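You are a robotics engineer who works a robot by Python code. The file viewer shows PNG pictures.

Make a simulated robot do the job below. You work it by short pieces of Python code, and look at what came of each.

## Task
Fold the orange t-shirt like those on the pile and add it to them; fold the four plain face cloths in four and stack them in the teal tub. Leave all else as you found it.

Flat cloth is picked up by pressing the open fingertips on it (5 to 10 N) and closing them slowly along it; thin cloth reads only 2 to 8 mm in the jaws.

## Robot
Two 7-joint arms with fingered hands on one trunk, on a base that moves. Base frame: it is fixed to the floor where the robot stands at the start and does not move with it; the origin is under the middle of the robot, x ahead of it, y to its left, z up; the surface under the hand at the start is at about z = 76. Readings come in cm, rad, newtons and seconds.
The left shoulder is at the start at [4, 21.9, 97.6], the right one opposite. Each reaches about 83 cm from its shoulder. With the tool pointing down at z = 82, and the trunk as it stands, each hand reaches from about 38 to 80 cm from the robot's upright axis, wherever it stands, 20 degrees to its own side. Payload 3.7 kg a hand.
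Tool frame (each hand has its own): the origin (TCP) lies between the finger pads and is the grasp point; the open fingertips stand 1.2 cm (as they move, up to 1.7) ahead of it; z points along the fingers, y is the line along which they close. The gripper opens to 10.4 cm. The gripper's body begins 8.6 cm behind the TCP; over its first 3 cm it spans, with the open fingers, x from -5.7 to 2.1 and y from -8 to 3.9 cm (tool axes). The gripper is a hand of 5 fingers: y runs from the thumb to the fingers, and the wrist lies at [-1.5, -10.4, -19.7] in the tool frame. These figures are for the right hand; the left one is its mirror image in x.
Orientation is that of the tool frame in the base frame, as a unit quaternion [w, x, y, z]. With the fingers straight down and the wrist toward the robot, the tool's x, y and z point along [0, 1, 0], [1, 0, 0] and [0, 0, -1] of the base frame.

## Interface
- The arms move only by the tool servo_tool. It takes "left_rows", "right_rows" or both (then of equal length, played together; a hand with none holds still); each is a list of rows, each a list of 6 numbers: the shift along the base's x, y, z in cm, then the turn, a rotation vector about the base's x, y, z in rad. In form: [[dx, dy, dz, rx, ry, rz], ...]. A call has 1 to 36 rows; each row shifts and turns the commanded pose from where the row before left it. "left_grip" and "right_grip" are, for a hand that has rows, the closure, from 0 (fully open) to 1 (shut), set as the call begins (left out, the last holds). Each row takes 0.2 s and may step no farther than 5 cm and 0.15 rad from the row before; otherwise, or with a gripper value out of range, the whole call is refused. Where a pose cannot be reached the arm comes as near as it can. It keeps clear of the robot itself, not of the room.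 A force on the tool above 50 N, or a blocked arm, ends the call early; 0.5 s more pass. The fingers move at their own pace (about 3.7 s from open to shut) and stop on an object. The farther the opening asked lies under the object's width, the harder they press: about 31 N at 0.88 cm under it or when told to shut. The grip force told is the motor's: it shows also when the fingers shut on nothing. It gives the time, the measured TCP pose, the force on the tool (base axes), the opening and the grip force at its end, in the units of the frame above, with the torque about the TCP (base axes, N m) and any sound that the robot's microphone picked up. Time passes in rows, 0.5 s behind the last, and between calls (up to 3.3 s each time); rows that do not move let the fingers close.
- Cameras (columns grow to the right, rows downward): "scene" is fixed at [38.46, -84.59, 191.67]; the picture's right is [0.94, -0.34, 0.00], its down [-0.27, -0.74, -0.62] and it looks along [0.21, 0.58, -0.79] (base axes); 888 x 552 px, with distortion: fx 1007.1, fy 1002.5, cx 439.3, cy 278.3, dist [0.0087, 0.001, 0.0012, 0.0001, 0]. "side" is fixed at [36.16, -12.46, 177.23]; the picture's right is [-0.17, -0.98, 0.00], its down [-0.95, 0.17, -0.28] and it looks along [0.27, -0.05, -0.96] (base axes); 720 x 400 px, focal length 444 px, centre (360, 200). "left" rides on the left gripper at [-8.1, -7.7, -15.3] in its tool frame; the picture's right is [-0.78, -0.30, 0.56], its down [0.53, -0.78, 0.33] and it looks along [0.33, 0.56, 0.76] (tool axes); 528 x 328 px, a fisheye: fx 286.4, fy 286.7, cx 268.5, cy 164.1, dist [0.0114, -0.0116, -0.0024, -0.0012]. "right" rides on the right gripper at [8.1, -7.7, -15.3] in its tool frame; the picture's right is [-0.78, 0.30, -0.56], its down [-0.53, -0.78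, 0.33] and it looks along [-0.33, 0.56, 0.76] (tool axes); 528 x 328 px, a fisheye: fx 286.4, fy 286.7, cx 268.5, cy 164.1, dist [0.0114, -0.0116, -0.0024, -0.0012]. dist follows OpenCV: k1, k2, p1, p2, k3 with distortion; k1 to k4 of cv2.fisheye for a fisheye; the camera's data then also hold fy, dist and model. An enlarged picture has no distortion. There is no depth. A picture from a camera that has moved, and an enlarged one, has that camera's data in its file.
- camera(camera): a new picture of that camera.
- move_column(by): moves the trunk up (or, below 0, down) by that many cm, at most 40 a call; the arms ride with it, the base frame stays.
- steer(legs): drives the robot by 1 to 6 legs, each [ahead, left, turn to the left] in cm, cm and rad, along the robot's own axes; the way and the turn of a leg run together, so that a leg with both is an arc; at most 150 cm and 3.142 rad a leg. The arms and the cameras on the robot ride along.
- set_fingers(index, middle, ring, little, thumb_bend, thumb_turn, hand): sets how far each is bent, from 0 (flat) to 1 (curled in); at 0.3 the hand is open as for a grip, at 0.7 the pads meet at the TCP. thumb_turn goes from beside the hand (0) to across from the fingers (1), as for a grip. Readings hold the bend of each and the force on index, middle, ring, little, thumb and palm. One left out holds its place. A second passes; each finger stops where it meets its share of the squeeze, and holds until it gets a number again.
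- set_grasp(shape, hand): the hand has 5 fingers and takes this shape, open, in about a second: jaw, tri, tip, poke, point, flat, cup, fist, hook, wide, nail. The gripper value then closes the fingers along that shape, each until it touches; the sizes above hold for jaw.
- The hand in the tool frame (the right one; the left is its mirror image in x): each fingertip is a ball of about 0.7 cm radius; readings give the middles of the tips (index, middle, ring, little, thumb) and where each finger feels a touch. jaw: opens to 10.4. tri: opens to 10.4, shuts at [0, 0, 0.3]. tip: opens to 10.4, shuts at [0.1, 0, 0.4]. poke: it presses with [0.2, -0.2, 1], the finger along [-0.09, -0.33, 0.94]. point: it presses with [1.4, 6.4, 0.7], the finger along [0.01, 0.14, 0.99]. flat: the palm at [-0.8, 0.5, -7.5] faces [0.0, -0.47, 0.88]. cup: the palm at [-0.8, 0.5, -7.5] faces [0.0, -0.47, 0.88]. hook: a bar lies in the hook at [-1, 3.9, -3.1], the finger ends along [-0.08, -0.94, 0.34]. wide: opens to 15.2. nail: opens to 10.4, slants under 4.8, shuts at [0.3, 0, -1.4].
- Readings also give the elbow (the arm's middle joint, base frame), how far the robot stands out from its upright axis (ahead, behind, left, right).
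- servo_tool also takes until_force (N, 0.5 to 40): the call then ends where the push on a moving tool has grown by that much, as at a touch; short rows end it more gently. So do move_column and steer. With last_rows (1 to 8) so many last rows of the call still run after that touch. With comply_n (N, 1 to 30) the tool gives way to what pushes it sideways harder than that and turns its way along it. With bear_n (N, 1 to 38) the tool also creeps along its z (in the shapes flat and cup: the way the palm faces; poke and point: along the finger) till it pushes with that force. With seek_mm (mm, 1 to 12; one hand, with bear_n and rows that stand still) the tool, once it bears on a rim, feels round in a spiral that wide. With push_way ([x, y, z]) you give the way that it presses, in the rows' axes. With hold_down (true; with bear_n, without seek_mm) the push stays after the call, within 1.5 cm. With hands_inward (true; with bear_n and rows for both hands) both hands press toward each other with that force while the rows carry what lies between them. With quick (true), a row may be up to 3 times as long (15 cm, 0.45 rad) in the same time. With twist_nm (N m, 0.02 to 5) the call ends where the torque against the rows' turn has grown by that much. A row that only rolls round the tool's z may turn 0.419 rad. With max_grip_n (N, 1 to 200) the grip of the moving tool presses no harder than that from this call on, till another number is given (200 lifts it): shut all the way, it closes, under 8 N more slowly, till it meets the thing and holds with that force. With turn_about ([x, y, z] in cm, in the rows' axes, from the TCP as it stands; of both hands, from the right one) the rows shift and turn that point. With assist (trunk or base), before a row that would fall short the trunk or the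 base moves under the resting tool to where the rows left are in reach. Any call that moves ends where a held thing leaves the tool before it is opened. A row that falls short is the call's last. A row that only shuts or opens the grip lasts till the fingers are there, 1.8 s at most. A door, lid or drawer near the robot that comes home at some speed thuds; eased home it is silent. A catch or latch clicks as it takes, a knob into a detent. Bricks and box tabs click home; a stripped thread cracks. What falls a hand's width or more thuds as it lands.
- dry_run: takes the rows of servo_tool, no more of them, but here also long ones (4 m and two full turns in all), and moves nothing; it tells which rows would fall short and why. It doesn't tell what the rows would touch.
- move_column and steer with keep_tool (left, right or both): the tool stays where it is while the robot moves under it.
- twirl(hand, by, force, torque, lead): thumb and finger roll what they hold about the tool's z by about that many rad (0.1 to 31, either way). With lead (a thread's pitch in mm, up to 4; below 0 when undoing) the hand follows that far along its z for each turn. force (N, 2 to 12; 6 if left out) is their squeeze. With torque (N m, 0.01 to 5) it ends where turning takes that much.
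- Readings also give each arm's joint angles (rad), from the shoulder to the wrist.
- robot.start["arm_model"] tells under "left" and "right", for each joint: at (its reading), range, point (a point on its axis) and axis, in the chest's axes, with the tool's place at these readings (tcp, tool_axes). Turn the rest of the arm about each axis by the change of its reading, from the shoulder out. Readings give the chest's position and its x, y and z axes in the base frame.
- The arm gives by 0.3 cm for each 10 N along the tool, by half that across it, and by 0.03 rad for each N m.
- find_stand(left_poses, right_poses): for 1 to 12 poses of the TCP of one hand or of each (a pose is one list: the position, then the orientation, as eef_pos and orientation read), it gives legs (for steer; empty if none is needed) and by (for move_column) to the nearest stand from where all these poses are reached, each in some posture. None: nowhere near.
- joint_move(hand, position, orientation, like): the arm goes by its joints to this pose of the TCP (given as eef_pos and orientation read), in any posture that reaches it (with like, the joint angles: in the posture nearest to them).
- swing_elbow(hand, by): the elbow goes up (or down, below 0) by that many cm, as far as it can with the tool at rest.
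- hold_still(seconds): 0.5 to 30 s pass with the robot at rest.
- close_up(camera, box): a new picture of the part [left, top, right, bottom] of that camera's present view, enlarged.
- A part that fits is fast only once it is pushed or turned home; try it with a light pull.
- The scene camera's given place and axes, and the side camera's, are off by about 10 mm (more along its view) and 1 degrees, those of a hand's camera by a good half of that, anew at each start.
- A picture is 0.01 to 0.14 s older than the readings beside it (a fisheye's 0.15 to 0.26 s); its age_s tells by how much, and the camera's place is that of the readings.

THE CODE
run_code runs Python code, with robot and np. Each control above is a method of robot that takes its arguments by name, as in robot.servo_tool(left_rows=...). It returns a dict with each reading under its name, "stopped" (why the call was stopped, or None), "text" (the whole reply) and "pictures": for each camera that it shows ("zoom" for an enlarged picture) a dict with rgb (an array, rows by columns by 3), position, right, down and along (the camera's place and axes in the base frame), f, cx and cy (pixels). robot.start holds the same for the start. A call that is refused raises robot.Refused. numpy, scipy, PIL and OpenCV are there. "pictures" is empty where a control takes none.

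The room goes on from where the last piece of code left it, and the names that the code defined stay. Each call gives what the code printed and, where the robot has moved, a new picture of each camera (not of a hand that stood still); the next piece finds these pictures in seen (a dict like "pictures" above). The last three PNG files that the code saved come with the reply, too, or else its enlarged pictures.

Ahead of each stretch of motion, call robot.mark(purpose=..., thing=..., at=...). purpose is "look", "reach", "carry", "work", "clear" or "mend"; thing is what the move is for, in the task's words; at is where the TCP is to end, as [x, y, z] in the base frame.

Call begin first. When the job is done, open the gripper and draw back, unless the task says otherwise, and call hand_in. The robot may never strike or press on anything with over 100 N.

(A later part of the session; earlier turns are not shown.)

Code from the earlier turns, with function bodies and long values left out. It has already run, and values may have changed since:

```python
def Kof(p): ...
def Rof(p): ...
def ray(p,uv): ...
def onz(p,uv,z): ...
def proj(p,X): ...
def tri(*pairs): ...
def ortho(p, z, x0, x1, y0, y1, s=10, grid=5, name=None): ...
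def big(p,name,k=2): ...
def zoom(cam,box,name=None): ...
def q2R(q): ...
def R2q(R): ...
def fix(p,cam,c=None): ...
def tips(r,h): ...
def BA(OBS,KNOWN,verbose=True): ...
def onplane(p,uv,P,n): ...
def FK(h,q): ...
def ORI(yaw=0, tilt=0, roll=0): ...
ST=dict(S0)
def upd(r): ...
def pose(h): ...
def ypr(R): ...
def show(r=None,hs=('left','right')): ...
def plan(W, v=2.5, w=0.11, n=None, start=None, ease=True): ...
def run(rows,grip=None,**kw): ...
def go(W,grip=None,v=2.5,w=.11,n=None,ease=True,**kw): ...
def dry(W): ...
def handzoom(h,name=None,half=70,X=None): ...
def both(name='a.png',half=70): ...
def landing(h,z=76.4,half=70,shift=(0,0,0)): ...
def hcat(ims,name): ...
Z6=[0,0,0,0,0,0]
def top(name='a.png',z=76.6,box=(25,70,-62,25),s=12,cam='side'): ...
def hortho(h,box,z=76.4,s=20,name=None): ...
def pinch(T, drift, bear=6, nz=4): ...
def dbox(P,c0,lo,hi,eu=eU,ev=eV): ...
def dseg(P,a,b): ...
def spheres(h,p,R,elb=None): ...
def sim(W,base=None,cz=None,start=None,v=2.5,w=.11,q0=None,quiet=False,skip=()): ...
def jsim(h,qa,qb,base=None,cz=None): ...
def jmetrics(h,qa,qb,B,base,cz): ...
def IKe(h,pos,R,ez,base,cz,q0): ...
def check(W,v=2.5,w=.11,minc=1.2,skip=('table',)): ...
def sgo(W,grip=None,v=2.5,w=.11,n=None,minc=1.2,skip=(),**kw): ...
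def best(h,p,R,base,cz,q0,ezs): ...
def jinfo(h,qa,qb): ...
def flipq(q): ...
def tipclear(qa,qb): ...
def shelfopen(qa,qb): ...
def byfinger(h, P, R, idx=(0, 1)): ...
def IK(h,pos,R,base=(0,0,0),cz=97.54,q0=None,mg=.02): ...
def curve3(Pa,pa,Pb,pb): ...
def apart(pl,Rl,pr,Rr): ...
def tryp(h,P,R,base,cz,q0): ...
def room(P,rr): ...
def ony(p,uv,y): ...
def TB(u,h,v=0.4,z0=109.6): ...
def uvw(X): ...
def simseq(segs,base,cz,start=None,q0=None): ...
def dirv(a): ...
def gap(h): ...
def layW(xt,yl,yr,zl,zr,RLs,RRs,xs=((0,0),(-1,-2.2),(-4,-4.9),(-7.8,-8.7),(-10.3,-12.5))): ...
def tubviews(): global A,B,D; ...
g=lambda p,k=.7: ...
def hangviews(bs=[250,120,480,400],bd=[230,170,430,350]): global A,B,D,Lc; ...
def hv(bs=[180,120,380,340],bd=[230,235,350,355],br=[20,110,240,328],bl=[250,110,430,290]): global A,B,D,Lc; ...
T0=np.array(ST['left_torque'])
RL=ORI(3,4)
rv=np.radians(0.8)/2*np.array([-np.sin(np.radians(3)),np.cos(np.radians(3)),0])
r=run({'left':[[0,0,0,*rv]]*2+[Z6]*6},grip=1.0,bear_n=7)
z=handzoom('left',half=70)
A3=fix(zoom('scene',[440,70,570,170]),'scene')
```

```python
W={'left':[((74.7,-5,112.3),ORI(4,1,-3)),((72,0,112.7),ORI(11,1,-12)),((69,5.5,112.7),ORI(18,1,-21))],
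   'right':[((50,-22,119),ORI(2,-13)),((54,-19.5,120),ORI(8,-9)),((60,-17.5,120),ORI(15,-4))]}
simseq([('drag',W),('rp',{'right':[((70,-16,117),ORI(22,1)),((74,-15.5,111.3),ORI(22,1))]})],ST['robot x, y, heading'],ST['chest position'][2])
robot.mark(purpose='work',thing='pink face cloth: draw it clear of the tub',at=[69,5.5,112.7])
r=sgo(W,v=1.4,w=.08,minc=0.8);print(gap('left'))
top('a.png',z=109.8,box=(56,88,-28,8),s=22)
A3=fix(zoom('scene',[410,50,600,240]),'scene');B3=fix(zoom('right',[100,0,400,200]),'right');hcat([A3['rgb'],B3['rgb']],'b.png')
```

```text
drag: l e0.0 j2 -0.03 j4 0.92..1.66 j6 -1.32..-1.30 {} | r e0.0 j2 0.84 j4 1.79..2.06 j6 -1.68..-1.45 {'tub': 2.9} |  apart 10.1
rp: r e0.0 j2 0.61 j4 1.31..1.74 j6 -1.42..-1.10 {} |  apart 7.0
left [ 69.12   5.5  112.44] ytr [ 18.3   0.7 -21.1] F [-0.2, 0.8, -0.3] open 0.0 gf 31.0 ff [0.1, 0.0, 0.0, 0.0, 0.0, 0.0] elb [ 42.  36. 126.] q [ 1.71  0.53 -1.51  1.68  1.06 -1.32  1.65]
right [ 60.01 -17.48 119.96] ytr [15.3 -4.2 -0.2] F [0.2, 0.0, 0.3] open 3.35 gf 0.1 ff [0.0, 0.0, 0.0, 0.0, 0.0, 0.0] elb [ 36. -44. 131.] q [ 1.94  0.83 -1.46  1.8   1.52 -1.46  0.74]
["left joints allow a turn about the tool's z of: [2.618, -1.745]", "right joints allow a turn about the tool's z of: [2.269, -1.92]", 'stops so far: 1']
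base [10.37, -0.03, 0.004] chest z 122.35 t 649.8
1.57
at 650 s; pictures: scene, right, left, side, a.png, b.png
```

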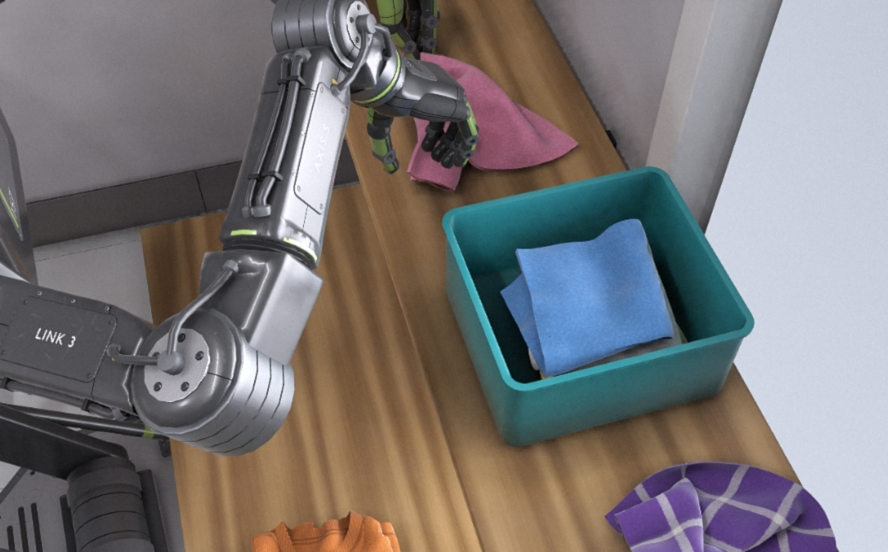

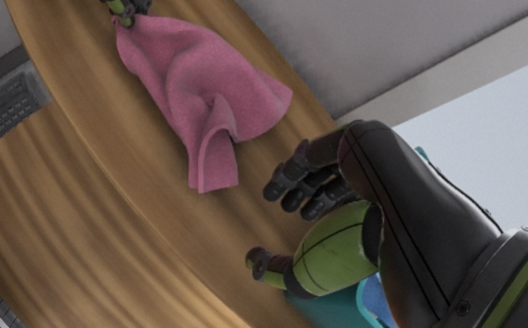

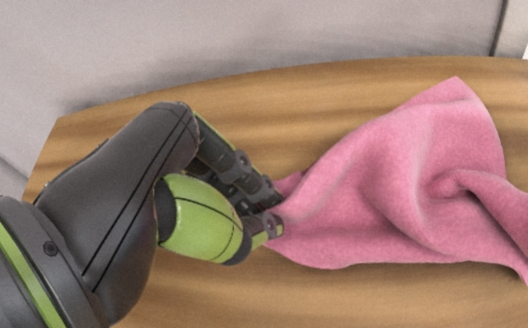

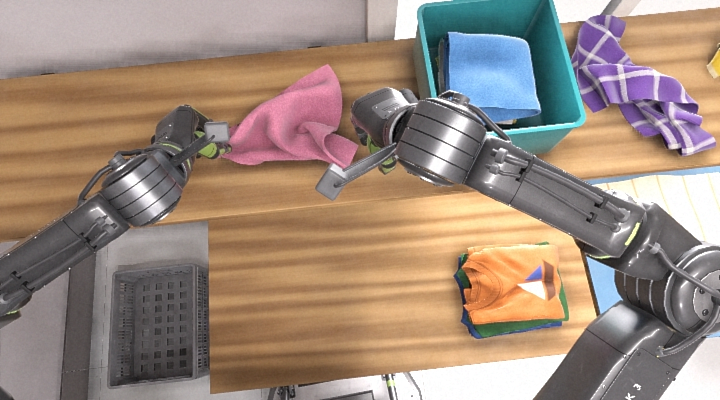

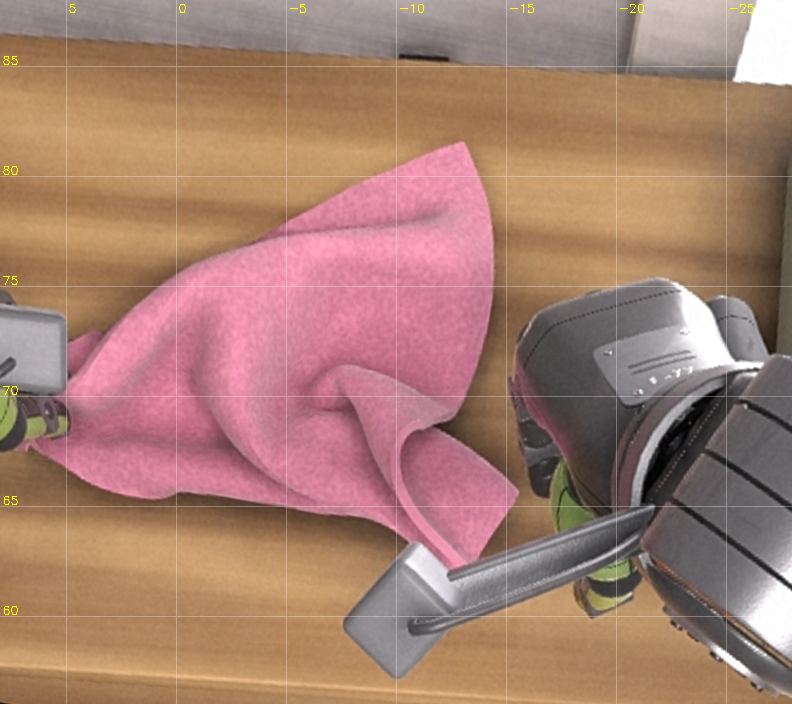

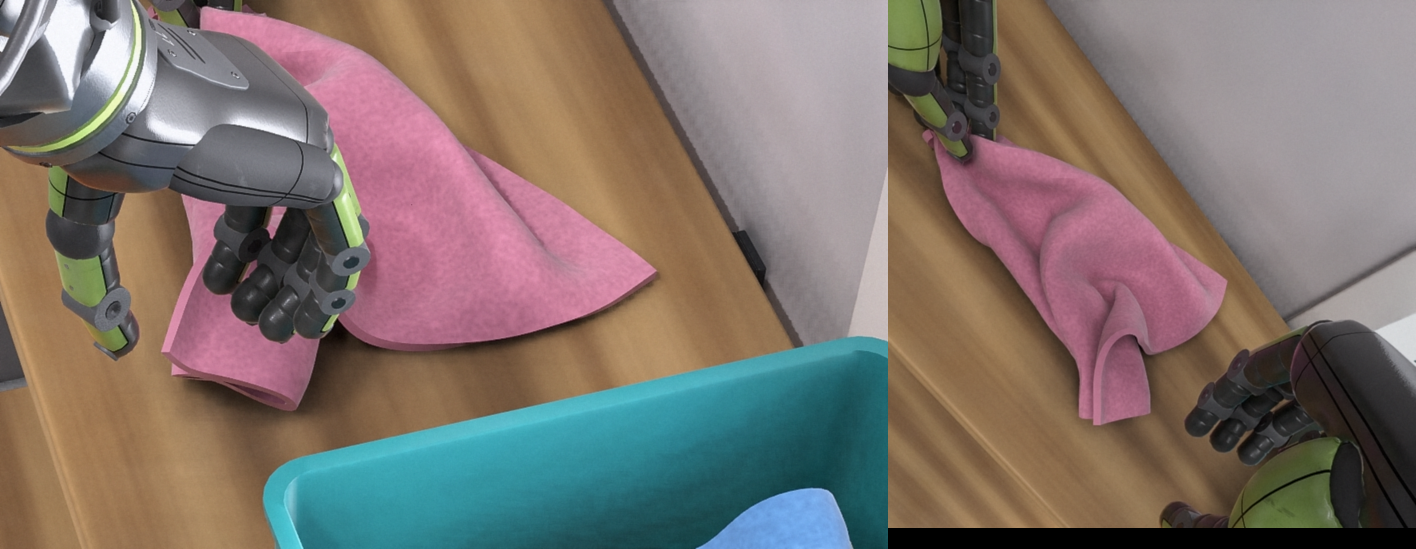

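```python
RR=ORI(20,1)
W={'right':[((68,-14.8,119),ORI(18,-1)),((75.8,-12.6,116),RR),((77.6,-12.1,113.2),RR)]}
simseq([('rp',W),('dn',{'right':[((77.6,-12.1,111),RR)]})],ST['robot x, y, heading'],ST['chest position'][2])
robot.mark(purpose='reach',thing='pink face cloth second corner',at=[77.6,-12.1,111])
r=sgo(W,grip=.69,v=1.9,minc=1.0)
A3=fix(zoom('scene',[480,70,640,190]),'scene')
hcat([landing('right',z=109.8,half=80),A3['rgb']],'a.png')
```

```text
rp: r e0.0 j2 0.42 j4 1.06..1.74 j6 -1.43..-1.12 {'wall': 2.7} |  apart 4.3
dn: r e0.0 j2 0.43 j4 1.07..1.08 j6 -1.11..-1.09 {'wall': 2.7} |  apart 4.8
right [ 77.61 -12.   113.22] ytr [19.7  0.9 -0.2] F [0.3, 0.2, 0.5] open 3.36 gf 0.1 ff [0.1, 0.0, 0.0, 0.0, 0.1, 0.0] elb [ 44. -33. 127.] q [ 1.72  0.43 -1.48  1.09  1.4  -1.14  0.36]
["right joints allow a turn about the tool's z of: [1.396, -0.698]", 'stops so far: 1']
base [10.37, -0.03, 0.004] chest z 122.4 t 652.7
at 653 s; pictures: scene, right, side, a.png
```

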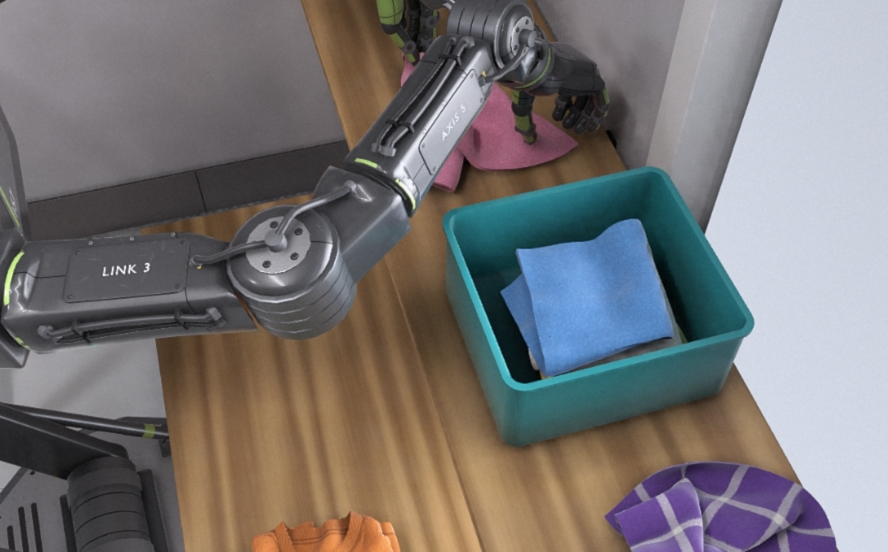

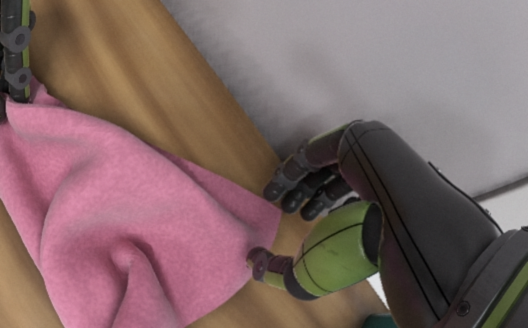

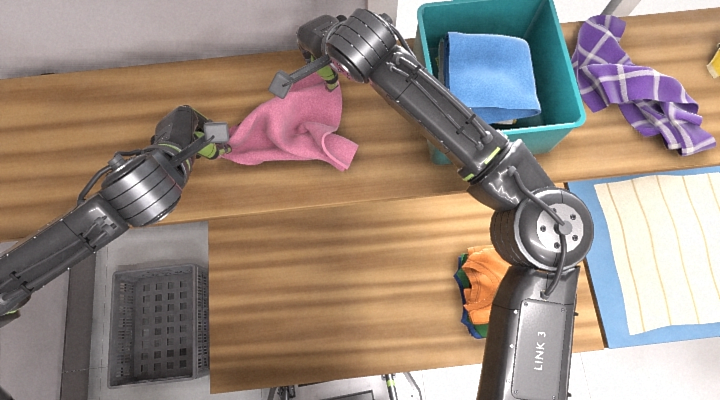

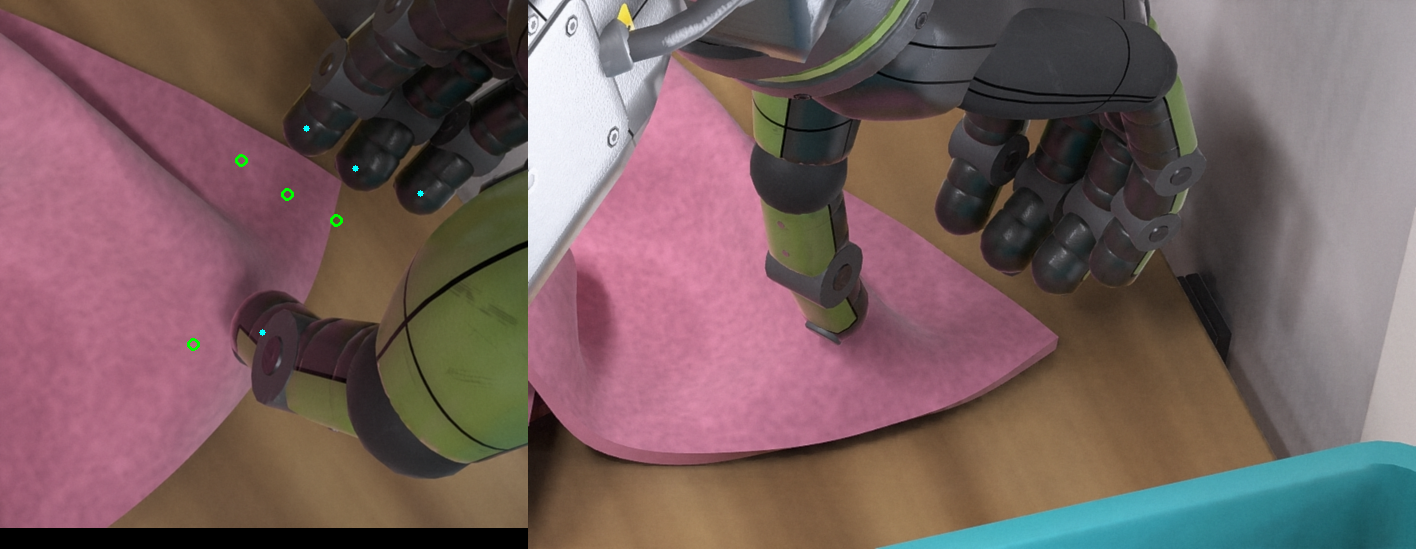

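```python
T0=np.array(ST['right_torque']);F0=np.array(ST['right_wrist_force'])
r=sgo({'right':[((77.65,-12.15,111.3),RR)]},v=0.9,minc=0.3)
r=run({'right':[Z6]*5},bear_n=6.5);show(r,['right'])
dT=np.array(ST['right_torque'])-T0;dF=np.array(ST['right_wrist_force'])-F0;print(dT,dF,'lever toward thumb cm',100*(dT@dirv(110))/dF[2],tips(ST,'right').round(2))
hcat([landing('right',z=109.6,half=70)],'a.png')
```

```text
right [ 77.69 -12.19 111.31] ytr [20.2  1.1  0.2] F [0.2, 0.5, 1.3] open 3.36 gf 0.0 ff [0.1, 0.1, 0.1, 0.0, 0.0, 0.0] elb [ 44. -34. 126.] q [ 1.69  0.45 -1.48  1.12  1.38 -1.11  0.36]
["right joints allow a turn about the tool's z of: [1.396, -0.873]", 'stops so far: 1']
base [10.37, -0.03, 0.004] chest z 122.4 t 653.6
right [ 77.68 -12.14 111.19] ytr [20.1  1.2  0.3] F [-0.2, 0.1, 6.8] open 3.14 gf 0.1 ff [0.0, 0.0, 0.0, 0.1, 0.1, 0.1] elb [ 44. -34. 126.] q [ 1.68  0.44 -1.48  1.11  1.38 -1.1   0.36]
["right joints allow a turn about the tool's z of: [1.396, -0.873]", 'stops so far: 1']
base [10.37, -0.03, 0.003] chest z 122.41 t 654.8
[-0.04  0.09  0.  ] [-0.5 -0.1  6.3] lever toward thumb cm 1.5595736762501349 [[ 79.65 -10.82 110.88]
 [ 80.17 -12.34 110.79]
 [ 80.85 -13.92 111.27]
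 [ 81.54 -15.37 112.41]
 [ 75.4  -12.91 110.88]]
at 655 s; pictures: scene, right, side, a.png
```

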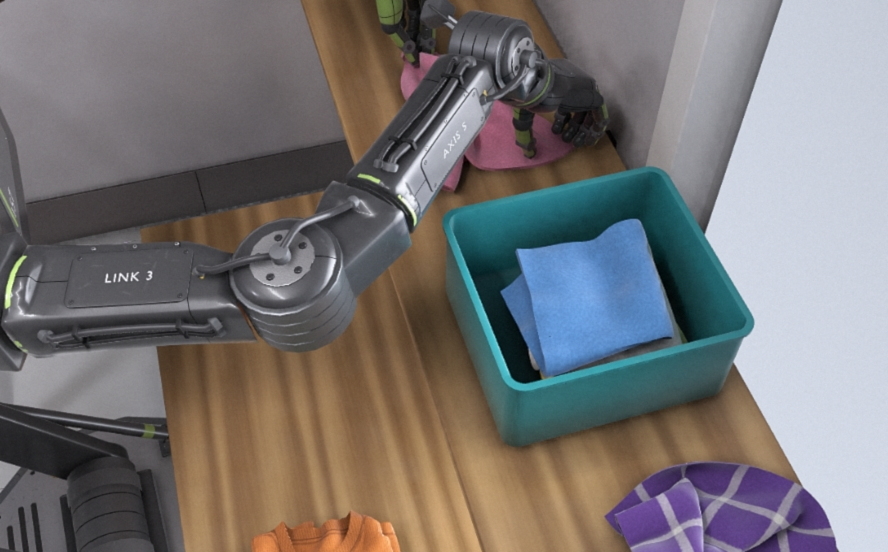

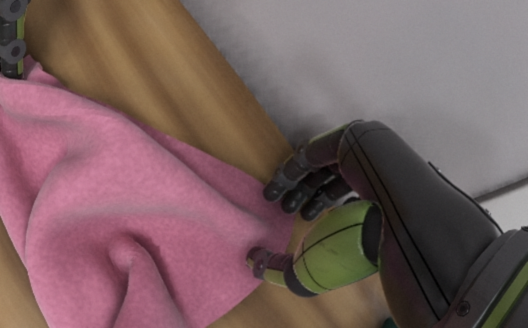

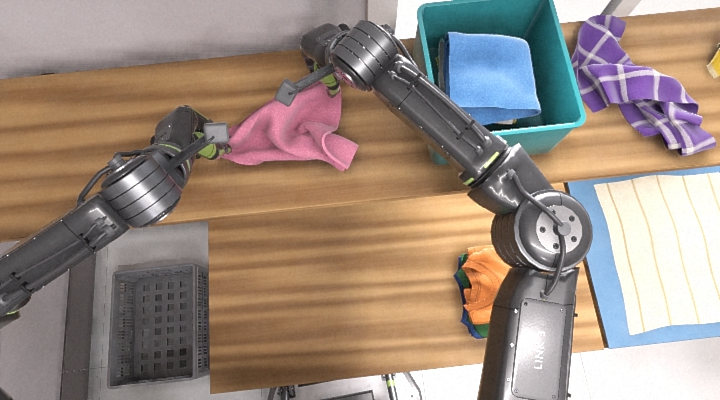

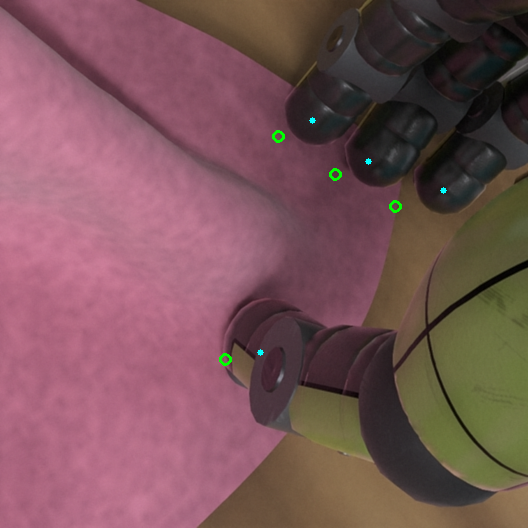

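```python
rv=np.radians(0.7)/2*dirv(110)
r=run({'right':[[0,0,0,*rv]]*2+[Z6]*6},grip=1.0,bear_n=6.5);show(r,['right']);print(gap('right'),gap('left'))
z=handzoom('right',half=70);A3=fix(zoom('scene',[480,70,640,190]),'scene');hcat([z['rgb'],A3['rgb']],'a.png')
```

```text
right [ 77.66 -12.14 111.21] ytr [20.1  0.6  0.3] F [-1.2, 0.3, 5.2] open 0.0 gf 31.3 ff [0.0, 0.0, 0.1, 0.0, 0.0, 0.0] elb [ 44. -34. 126.] q [ 1.68  0.44 -1.48  1.09  1.39 -1.12  0.35]
["right joints allow a turn about the tool's z of: [1.396, -0.698]", 'stops so far: 1']
base [10.37, -0.03, 0.003] chest z 122.41 t 656.9
1.52 1.57
at 657 s; pictures: scene, right, side, a.png
```

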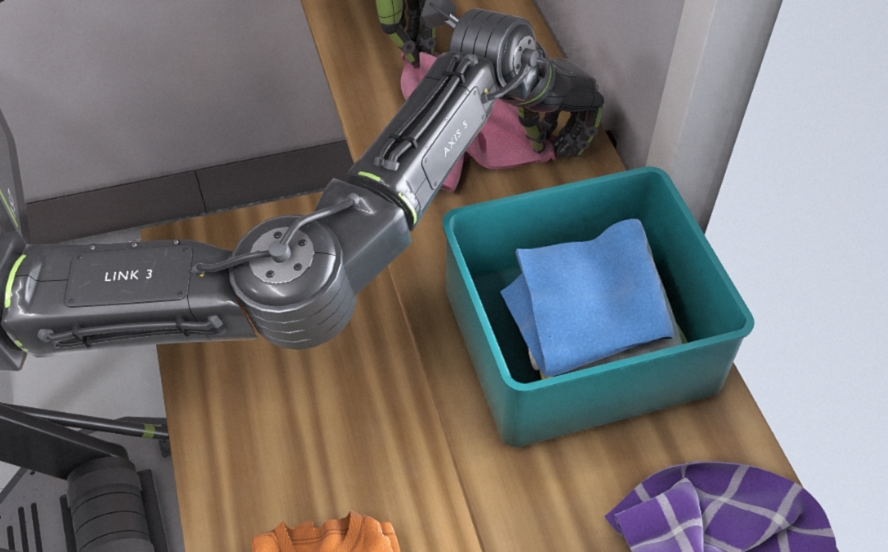

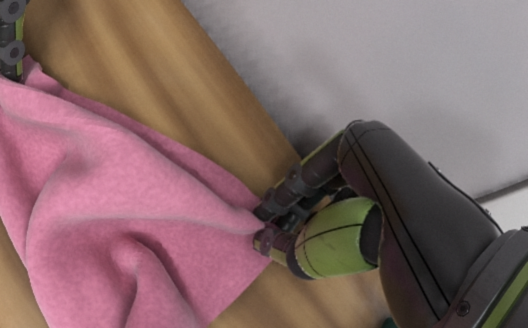

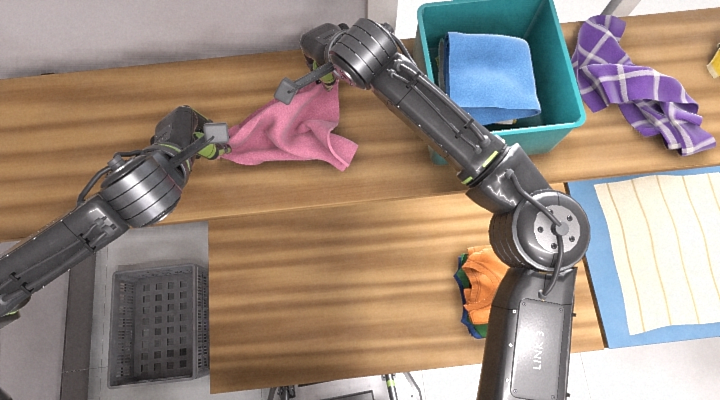

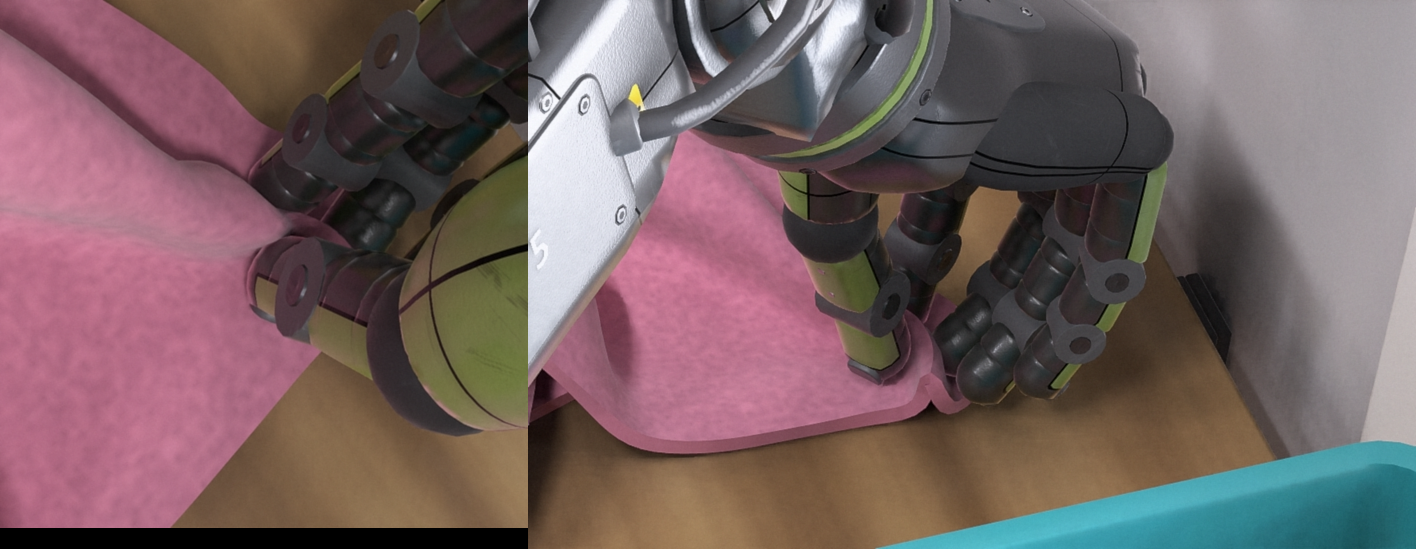

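```python
WL=[((68.7,5.6,115.5),ORI(17,0,-21)),((66.5,5.8,123),ORI(12,-2,-19)),((60,5.5,131),ORI(5,-6,-17)),((51,5.2,130),ORI(0,-12,-16)),((47.5,5,120),ORI(0,-15,-16)),((48,5,109),ORI(0,-14,-16)),((48.8,5,102),ORI(0,-12,-16))]
WR=[((76.8,-12.4,114.8),ORI(19,0,2)),((72,-13.6,123),ORI(13,-2,7)),((62,-14.7,131),ORI(5,-6,11)),((51,-15.1,130),ORI(0,-12,12)),((47.5,-15.3,120),ORI(0,-15,12)),((47.8,-15.3,109),ORI(0,-14,12)),((48.6,-15.3,102.5),ORI(0,-12,12))]
W={'left':WL,'right':WR}
simseq([('carry',W)],ST['robot x, y, heading'],ST['chest position'][2]);print(check(W,2,.1,1.0,()))
rows=plan(W,2,.1);pl=pose('left')[0]+np.cumsum(np.array(rows['left'])[:,:3],0);pr=pose('right')[0]+np.cumsum(np.array(rows['right'])[:,:3],0);print(np.linalg.norm(pl-pr,axis=1).round(1))
```

```text
carry: l e0.0 j2 0.47 j4 1.48..2.25 j6 -1.72..-1.32 {} | r e0.0 j2 0.43 j4 1.06..2.33 j6 -1.75..-1.14 {'shelf': 2.0, 'wall': 2.8} |  apart 5.4
[]
[19.8 19.7 19.8 19.8 19.8 19.9 20.  20.1 20.1 20.2 20.2 20.2 20.3 20.3
 20.3 20.3 20.3 20.3 20.3 20.3 20.3 20.3 20.3 20.3 20.3 20.3 20.3 20.3
 20.3 20.3 20.3 20.3 20.3 20.3 20.3 20.3 20.3 20.3 20.3 20.3]
at 657 s; pictures: none, as the robot has not moved
```

```python
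robot.mark(purpose='carry',thing='pink face cloth to the table',at=[48.6,-15.3,102.5])
r=sgo(W,v=2.0,w=.1,minc=1.0);print(gap('left'),gap('right'))
robot.hold_still(seconds=0.5)
hv([200,140,420,430],[230,220,430,360],[0,60,330,328],[200,60,528,328])
```

```text
left [ 48.81   4.9  102.01] ytr [ -0.2 -12.  -16.1] F [0.0, -1.6, -0.5] open 0.0 gf 31.2 ff [0.1, 0.0, 0.0, 0.0, 0.1, 0.0] elb [ 40.  41. 122.] q [ 1.56  0.72 -1.56  2.27  1.12 -1.35  1.72]
right [ 48.6  -15.33 102.18] ytr [  0.1 -12.6  11.7] F [-0.3, 2.0, 0.1] open 0.0 gf 30.6 ff [0.1, 0.1, 0.0, 0.0, 0.1, 0.0] elb [ 32. -48. 123.] q [ 1.6   1.04 -1.58  2.33  1.21 -1.3   1.44]
["left joints allow a turn about the tool's z of: [4.189, -1.571]", "right joints allow a turn about the tool's z of: [1.745, -4.014]", 'stops so far: 1']
base [10.37, -0.03, 0.004] chest z 122.42 t 665.9
1.4 1.42
at 666 s; pictures: scene, right, left, side, a.png, b.png
```

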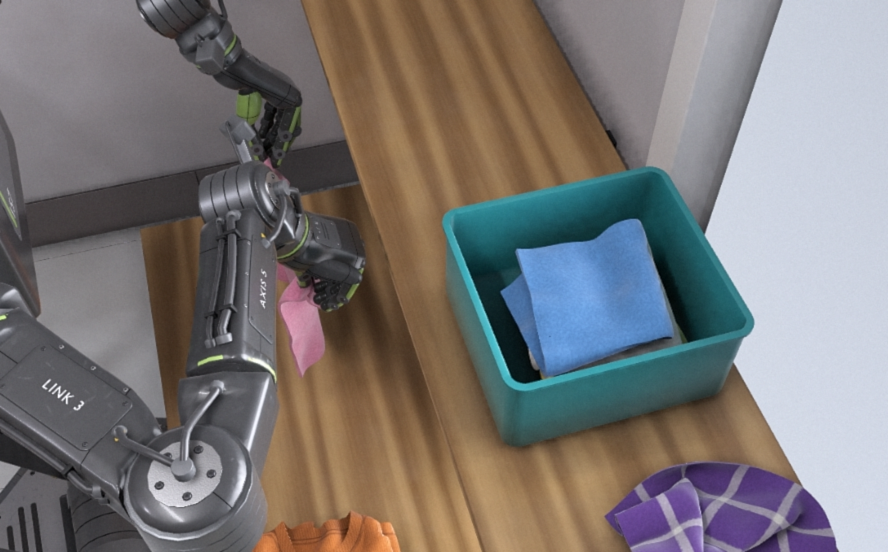

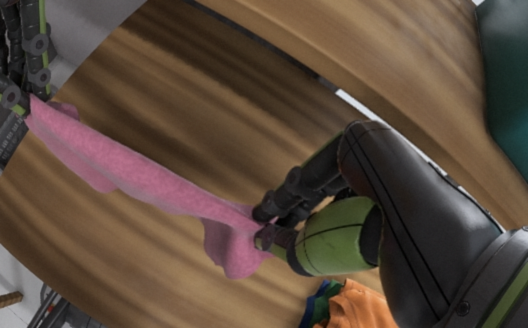

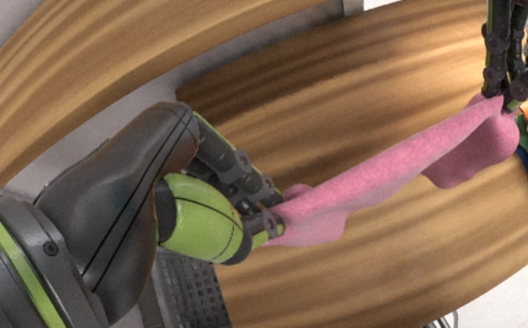

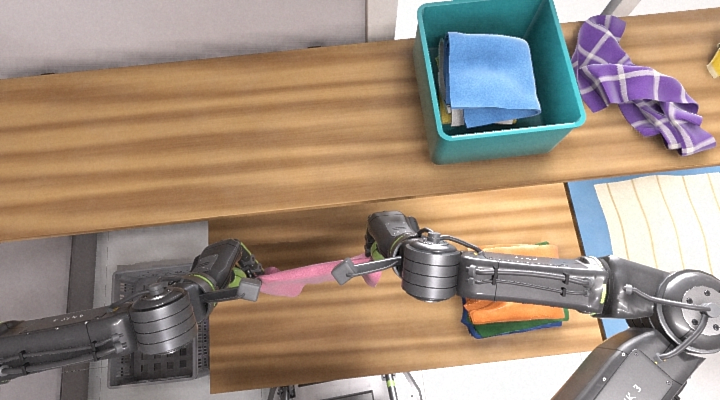

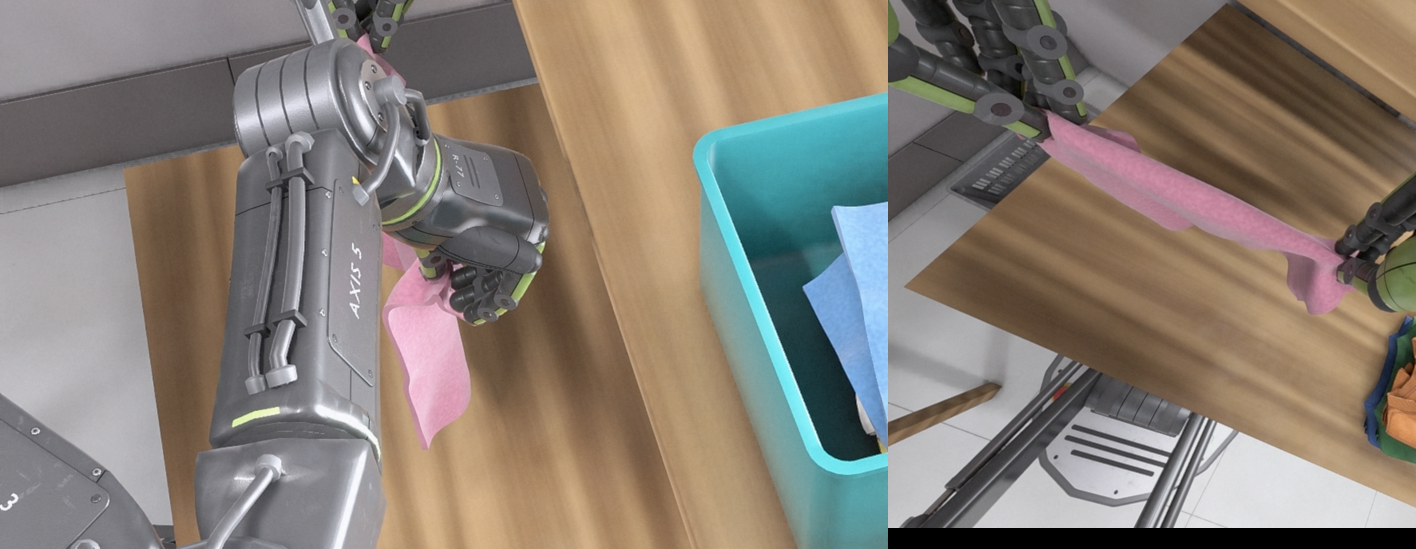

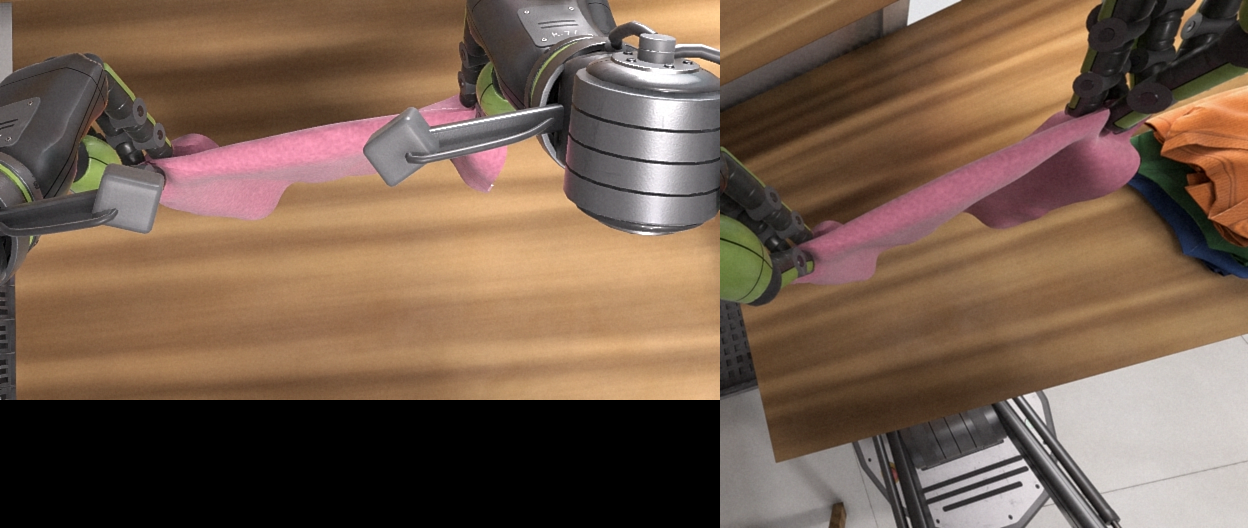

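```python
robot.mark(purpose='work',thing='pink face cloth: ease the top edge',at=[48.6,-14.9,102.3])
r=sgo({'left':[((48.8,4.5,102),ORI(0,-12,-16))],'right':[((48.6,-14.85,102.3),ORI(0,-12,12))]},n=3,minc=1.0)
robot.hold_still(seconds=0.5)
A2=fix(zoom('scene',[250,250,380,400]),'scene');D2=fix(zoom('side',[250,240,410,305]),'side');B2=fix(zoom('right',[20,80,310,300]),'right');L2=fix(zoom('left',[250,50,528,270]),'left')
hcat([g(A2,.9),g(B2,.8)],'a.png');hcat([g(D2,1.1),g(L2,1)],'b.png')
```

```text
left [ 48.78   4.47 101.98] ytr [ -0.  -12.  -15.7] F [-0.4, 0.7, -0.5] open 0.0 gf 30.7 ff [0.0, 0.0, 0.0, 0.0, 0.0, 0.0] elb [ 40.  41. 122.] q [ 1.56  0.7  -1.56  2.26  1.11 -1.36  1.73]
right [ 48.58 -14.92 102.35] ytr [  0.1 -12.   12. ] F [-0.3, -0.5, -0.2] open 0.0 gf 30.9 ff [0.0, 0.0, 0.1, 0.1, 0.0, 0.1] elb [ 33. -48. 123.] q [ 1.6   1.03 -1.57  2.34  1.2  -1.3   1.45]
["left joints allow a turn about the tool's z of: [4.189, -1.571]", "right joints allow a turn about the tool's z of: [1.745, -4.014]", 'stops so far: 1']
base [10.37, -0.03, 0.004] chest z 122.42 t 667.6
at 668 s; pictures: scene, right, left, side, a.png, b.png
```

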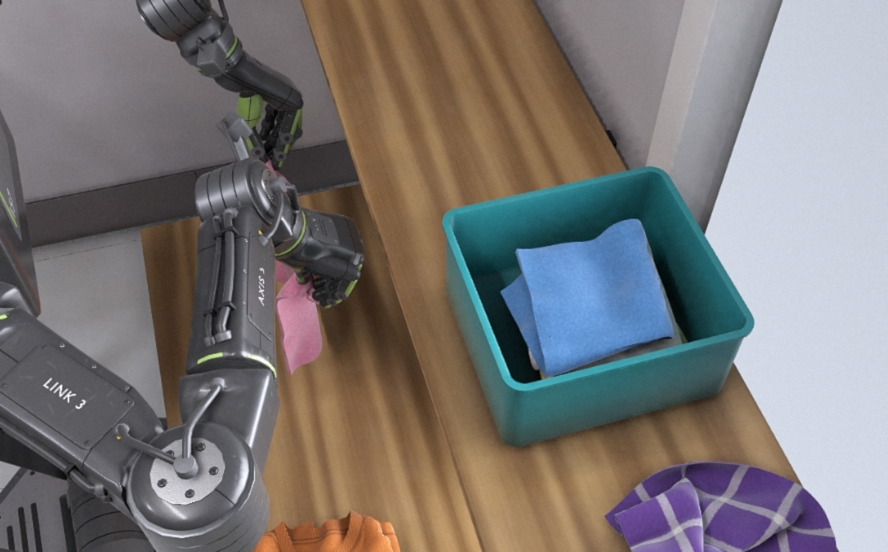

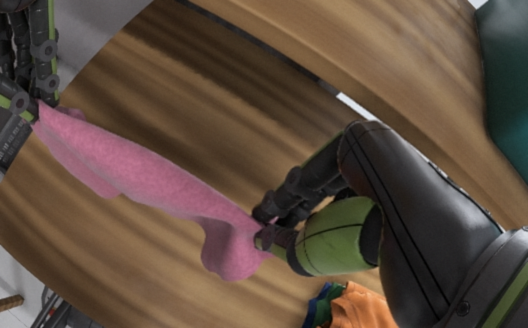

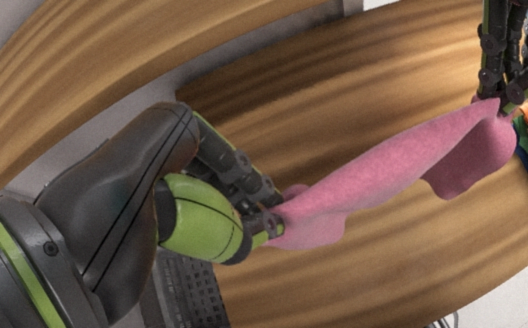

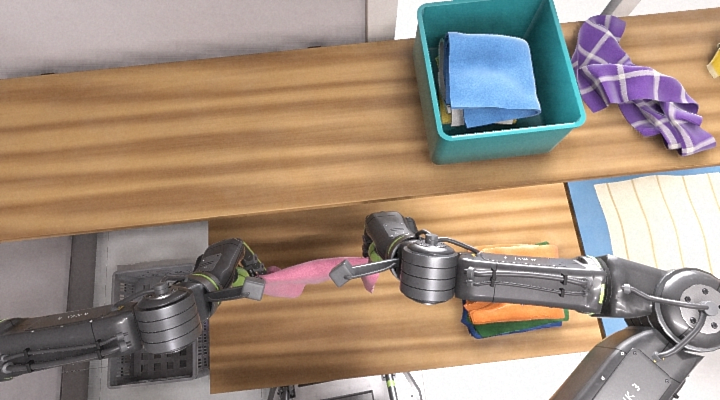

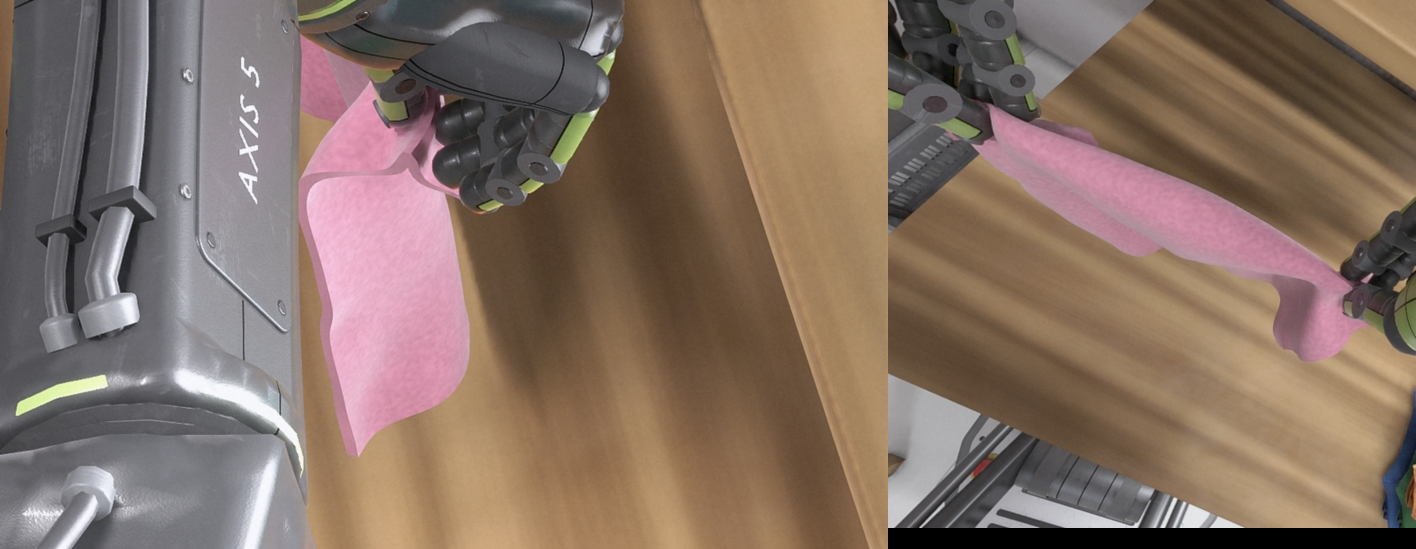

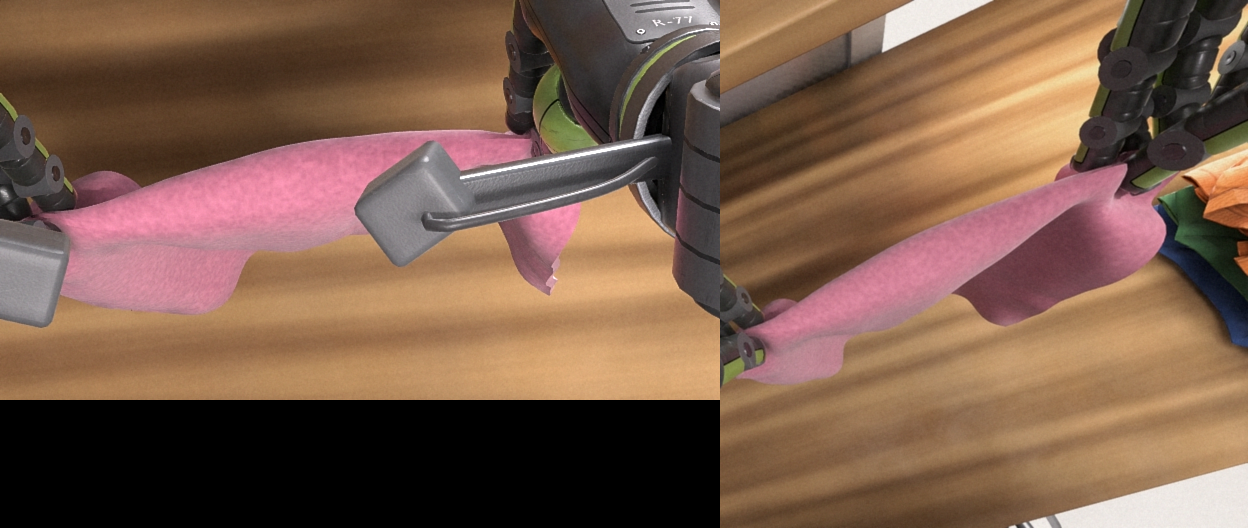

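```python
print('C',tri((A2,(357,457)),(D2,(549,293))),tri((A2,(357,457)),(L2,(280,324))))
print('lobe L',tri((D2,(215,311)),(L2,(112,372)),(B2,(255,255))))
print('flap L',tri((D2,(110,172)),(L2,(62,299)),(B2,(195,131))))
for X,e in curve3(A2,[(357,457),(375,427),(420,413),(455,390),(469,350)],L2,[(290,325),(270,318),(255,305),(235,293)]): print(X,e)
for X,e in curve3(A2,[(400,168),(340,175),(308,185),(305,230),(326,310),(335,380),(357,457)],L2,[(440,195),(447,225),(435,260),(400,282),(350,298),(310,318),(285,325)]): print('edge',X,e)
```

```text
C (array([ 44.12, -14.42,  82.47]), [0.11, 0.11]) (array([ 44.22, -14.57,  82.72]), [0.01, 0.01])
lobe L (array([46.18,  1.14, 80.92]), [0.11, 0.02, 0.11])
flap L (array([ 50.11,   1.78, 100.19]), [0.11, 0.1, 0.07])
[ 44.19 -14.79  83.05] [0.0, 0.0]
[ 45.08 -13.93  83.22] [0.0, 0.0]
[ 46.74 -13.6   82.75] [0.0, 0.0]
[ 48.17 -12.93  82.5 ] [0.0, 0.0]
[ 48.6  -12.38  83.8 ] [0.37, 0.37]
edge [ 47.05 -16.62 100.66] [0.12, 0.12]
edge [ 45.41 -15.96 100.3 ] [0.0, 0.0]
edge [ 44.44 -15.4   99.52] [0.0, 0.0]
edge [ 44.2  -13.75  95.11] [0.0, 0.0]
edge [ 44.04 -17.    95.1 ] [0.0, 0.0]
edge [ 43.97 -15.41  88.87] [0.0, 0.0]
edge [ 43.98 -17.29  86.9 ] [0.0, 0.0]
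at 668 s; pictures: none, as the robot has not moved
```

```python
W={'left':[((51.0,4.55,99.2),ORI(0,0,-16))],'right':[((51.2,-15.0,98.6),ORI(24,8,10))]}
simseq([('down',W)],ST['robot x, y, heading'],ST['chest position'][2])
robot.mark(purpose='work',thing='pink face cloth: lay its lower half on the table',at=[40,-15,87])
r=sgo(W,v=1.0,w=.07,minc=1.0);print(gap('left'),gap('right'))
robot.hold_still(seconds=0.5)
A2=fix(zoom('scene',[250,250,400,420]),'scene');D2=fix(zoom('side',[250,230,410,305]),'side');B2=fix(zoom('right',[20,60,310,300]),'right');L2=fix(zoom('left',[250,50,528,270]),'left')
hcat([g(A2,.9),g(B2,.8)],'a.png');hcat([g(D2,1.1),g(L2,1)],'b.png')
```

```text
down: l e0.0 j2 0.68 j4 2.25..2.30 j6 -1.35..-1.33 {'shelf': 2.8} | r e0.0 j2 1.06 j4 2.33..2.36 j6 -1.24..-0.80 {'shelf': 0.4} |  apart 6.3
Traceback (most recent call last):
  File "code250", line 4, in <module>
    r=sgo(W,v=1.0,w=.07,minc=1.0);print(gap('left'),gap('right'))
  File "code53", line 21, in sgo
    if bad: raise RuntimeError('not run: '+str(bad[:4]+bad[-2:]))
            ^^^^^^^^^^^^^^^^^^^^^^^^^^^^^^^^^^^^^^^^^^^^^^^^^^^^^
RuntimeError: not run: [('right', 4, 'shelf', 0.9), ('right', 5, 'shelf', 0.7), ('right', 6, 'shelf', 0.5), ('right', 7, 'shelf', 0.4), ('right', 8, 'shelf', 0.4), ('right', 9, 'shelf', 0.4)]
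at 668 s; pictures: none, as the robot has not moved
```

```python
W={'left':[((49.6,4.55,99.0),ORI(0,0,-16))],'right':[((49.7,-15.0,98.4),ORI(24,9,10))]}
simseq([('down',W)],ST['robot x, y, heading'],ST['chest position'][2])
r=sgo(W,v=1.0,w=.07,minc=1.0);print(gap('left'),gap('right'))
robot.hold_still(seconds=0.5)
A2=fix(zoom('scene',[250,250,400,420]),'scene');D2=fix(zoom('side',[250,230,410,305]),'side');B2=fix(zoom('right',[20,60,310,300]),'right');L2=fix(zoom('left',[250,50,528,270]),'left')
hcat([g(A2,.9),g(B2,.8)],'a.png');hcat([g(D2,1.1),g(L2,1)],'b.png')
```

```text
down: l e0.0 j2 0.68 j4 2.26..2.34 j6 -1.36..-1.35 {} | r e0.0 j2 1.06 j4 2.34..2.40 j6 -1.25..-0.79 {'shelf': 1.7} |  apart 6.2
left [49.64  4.55 99.01] ytr [  0.   -0.  -16.3] F [-0.3, 0.1, -0.4] open 0.0 gf 31.0 ff [0.0, 0.0, 0.0, 0.0, 0.0, 0.0] elb [ 40.  41. 119.] q [ 1.45  0.71 -1.65  2.36  0.71 -1.36  1.84]
right [ 49.63 -15.04  98.33] ytr [24.1  9.5 10.1] F [0.3, 0.4, 0.1] open 0.0 gf 30.5 ff [0.0, 0.1, 0.0, 0.1, 0.0, 0.0] elb [ 27. -51. 120.] q [ 1.38  1.23 -1.66  2.41  0.72 -0.8   1.12]
["left joints allow a turn about the tool's z of: [1.047, -1.396]", "right joints allow a turn about the tool's z of: [1.92, -0.349]", 'stops so far: 1']
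base [10.37, -0.03, 0.004] chest z 122.42 t 670.5
1.4 1.48
at 671 s; pictures: scene, right, left, side, a.png, b.png
```

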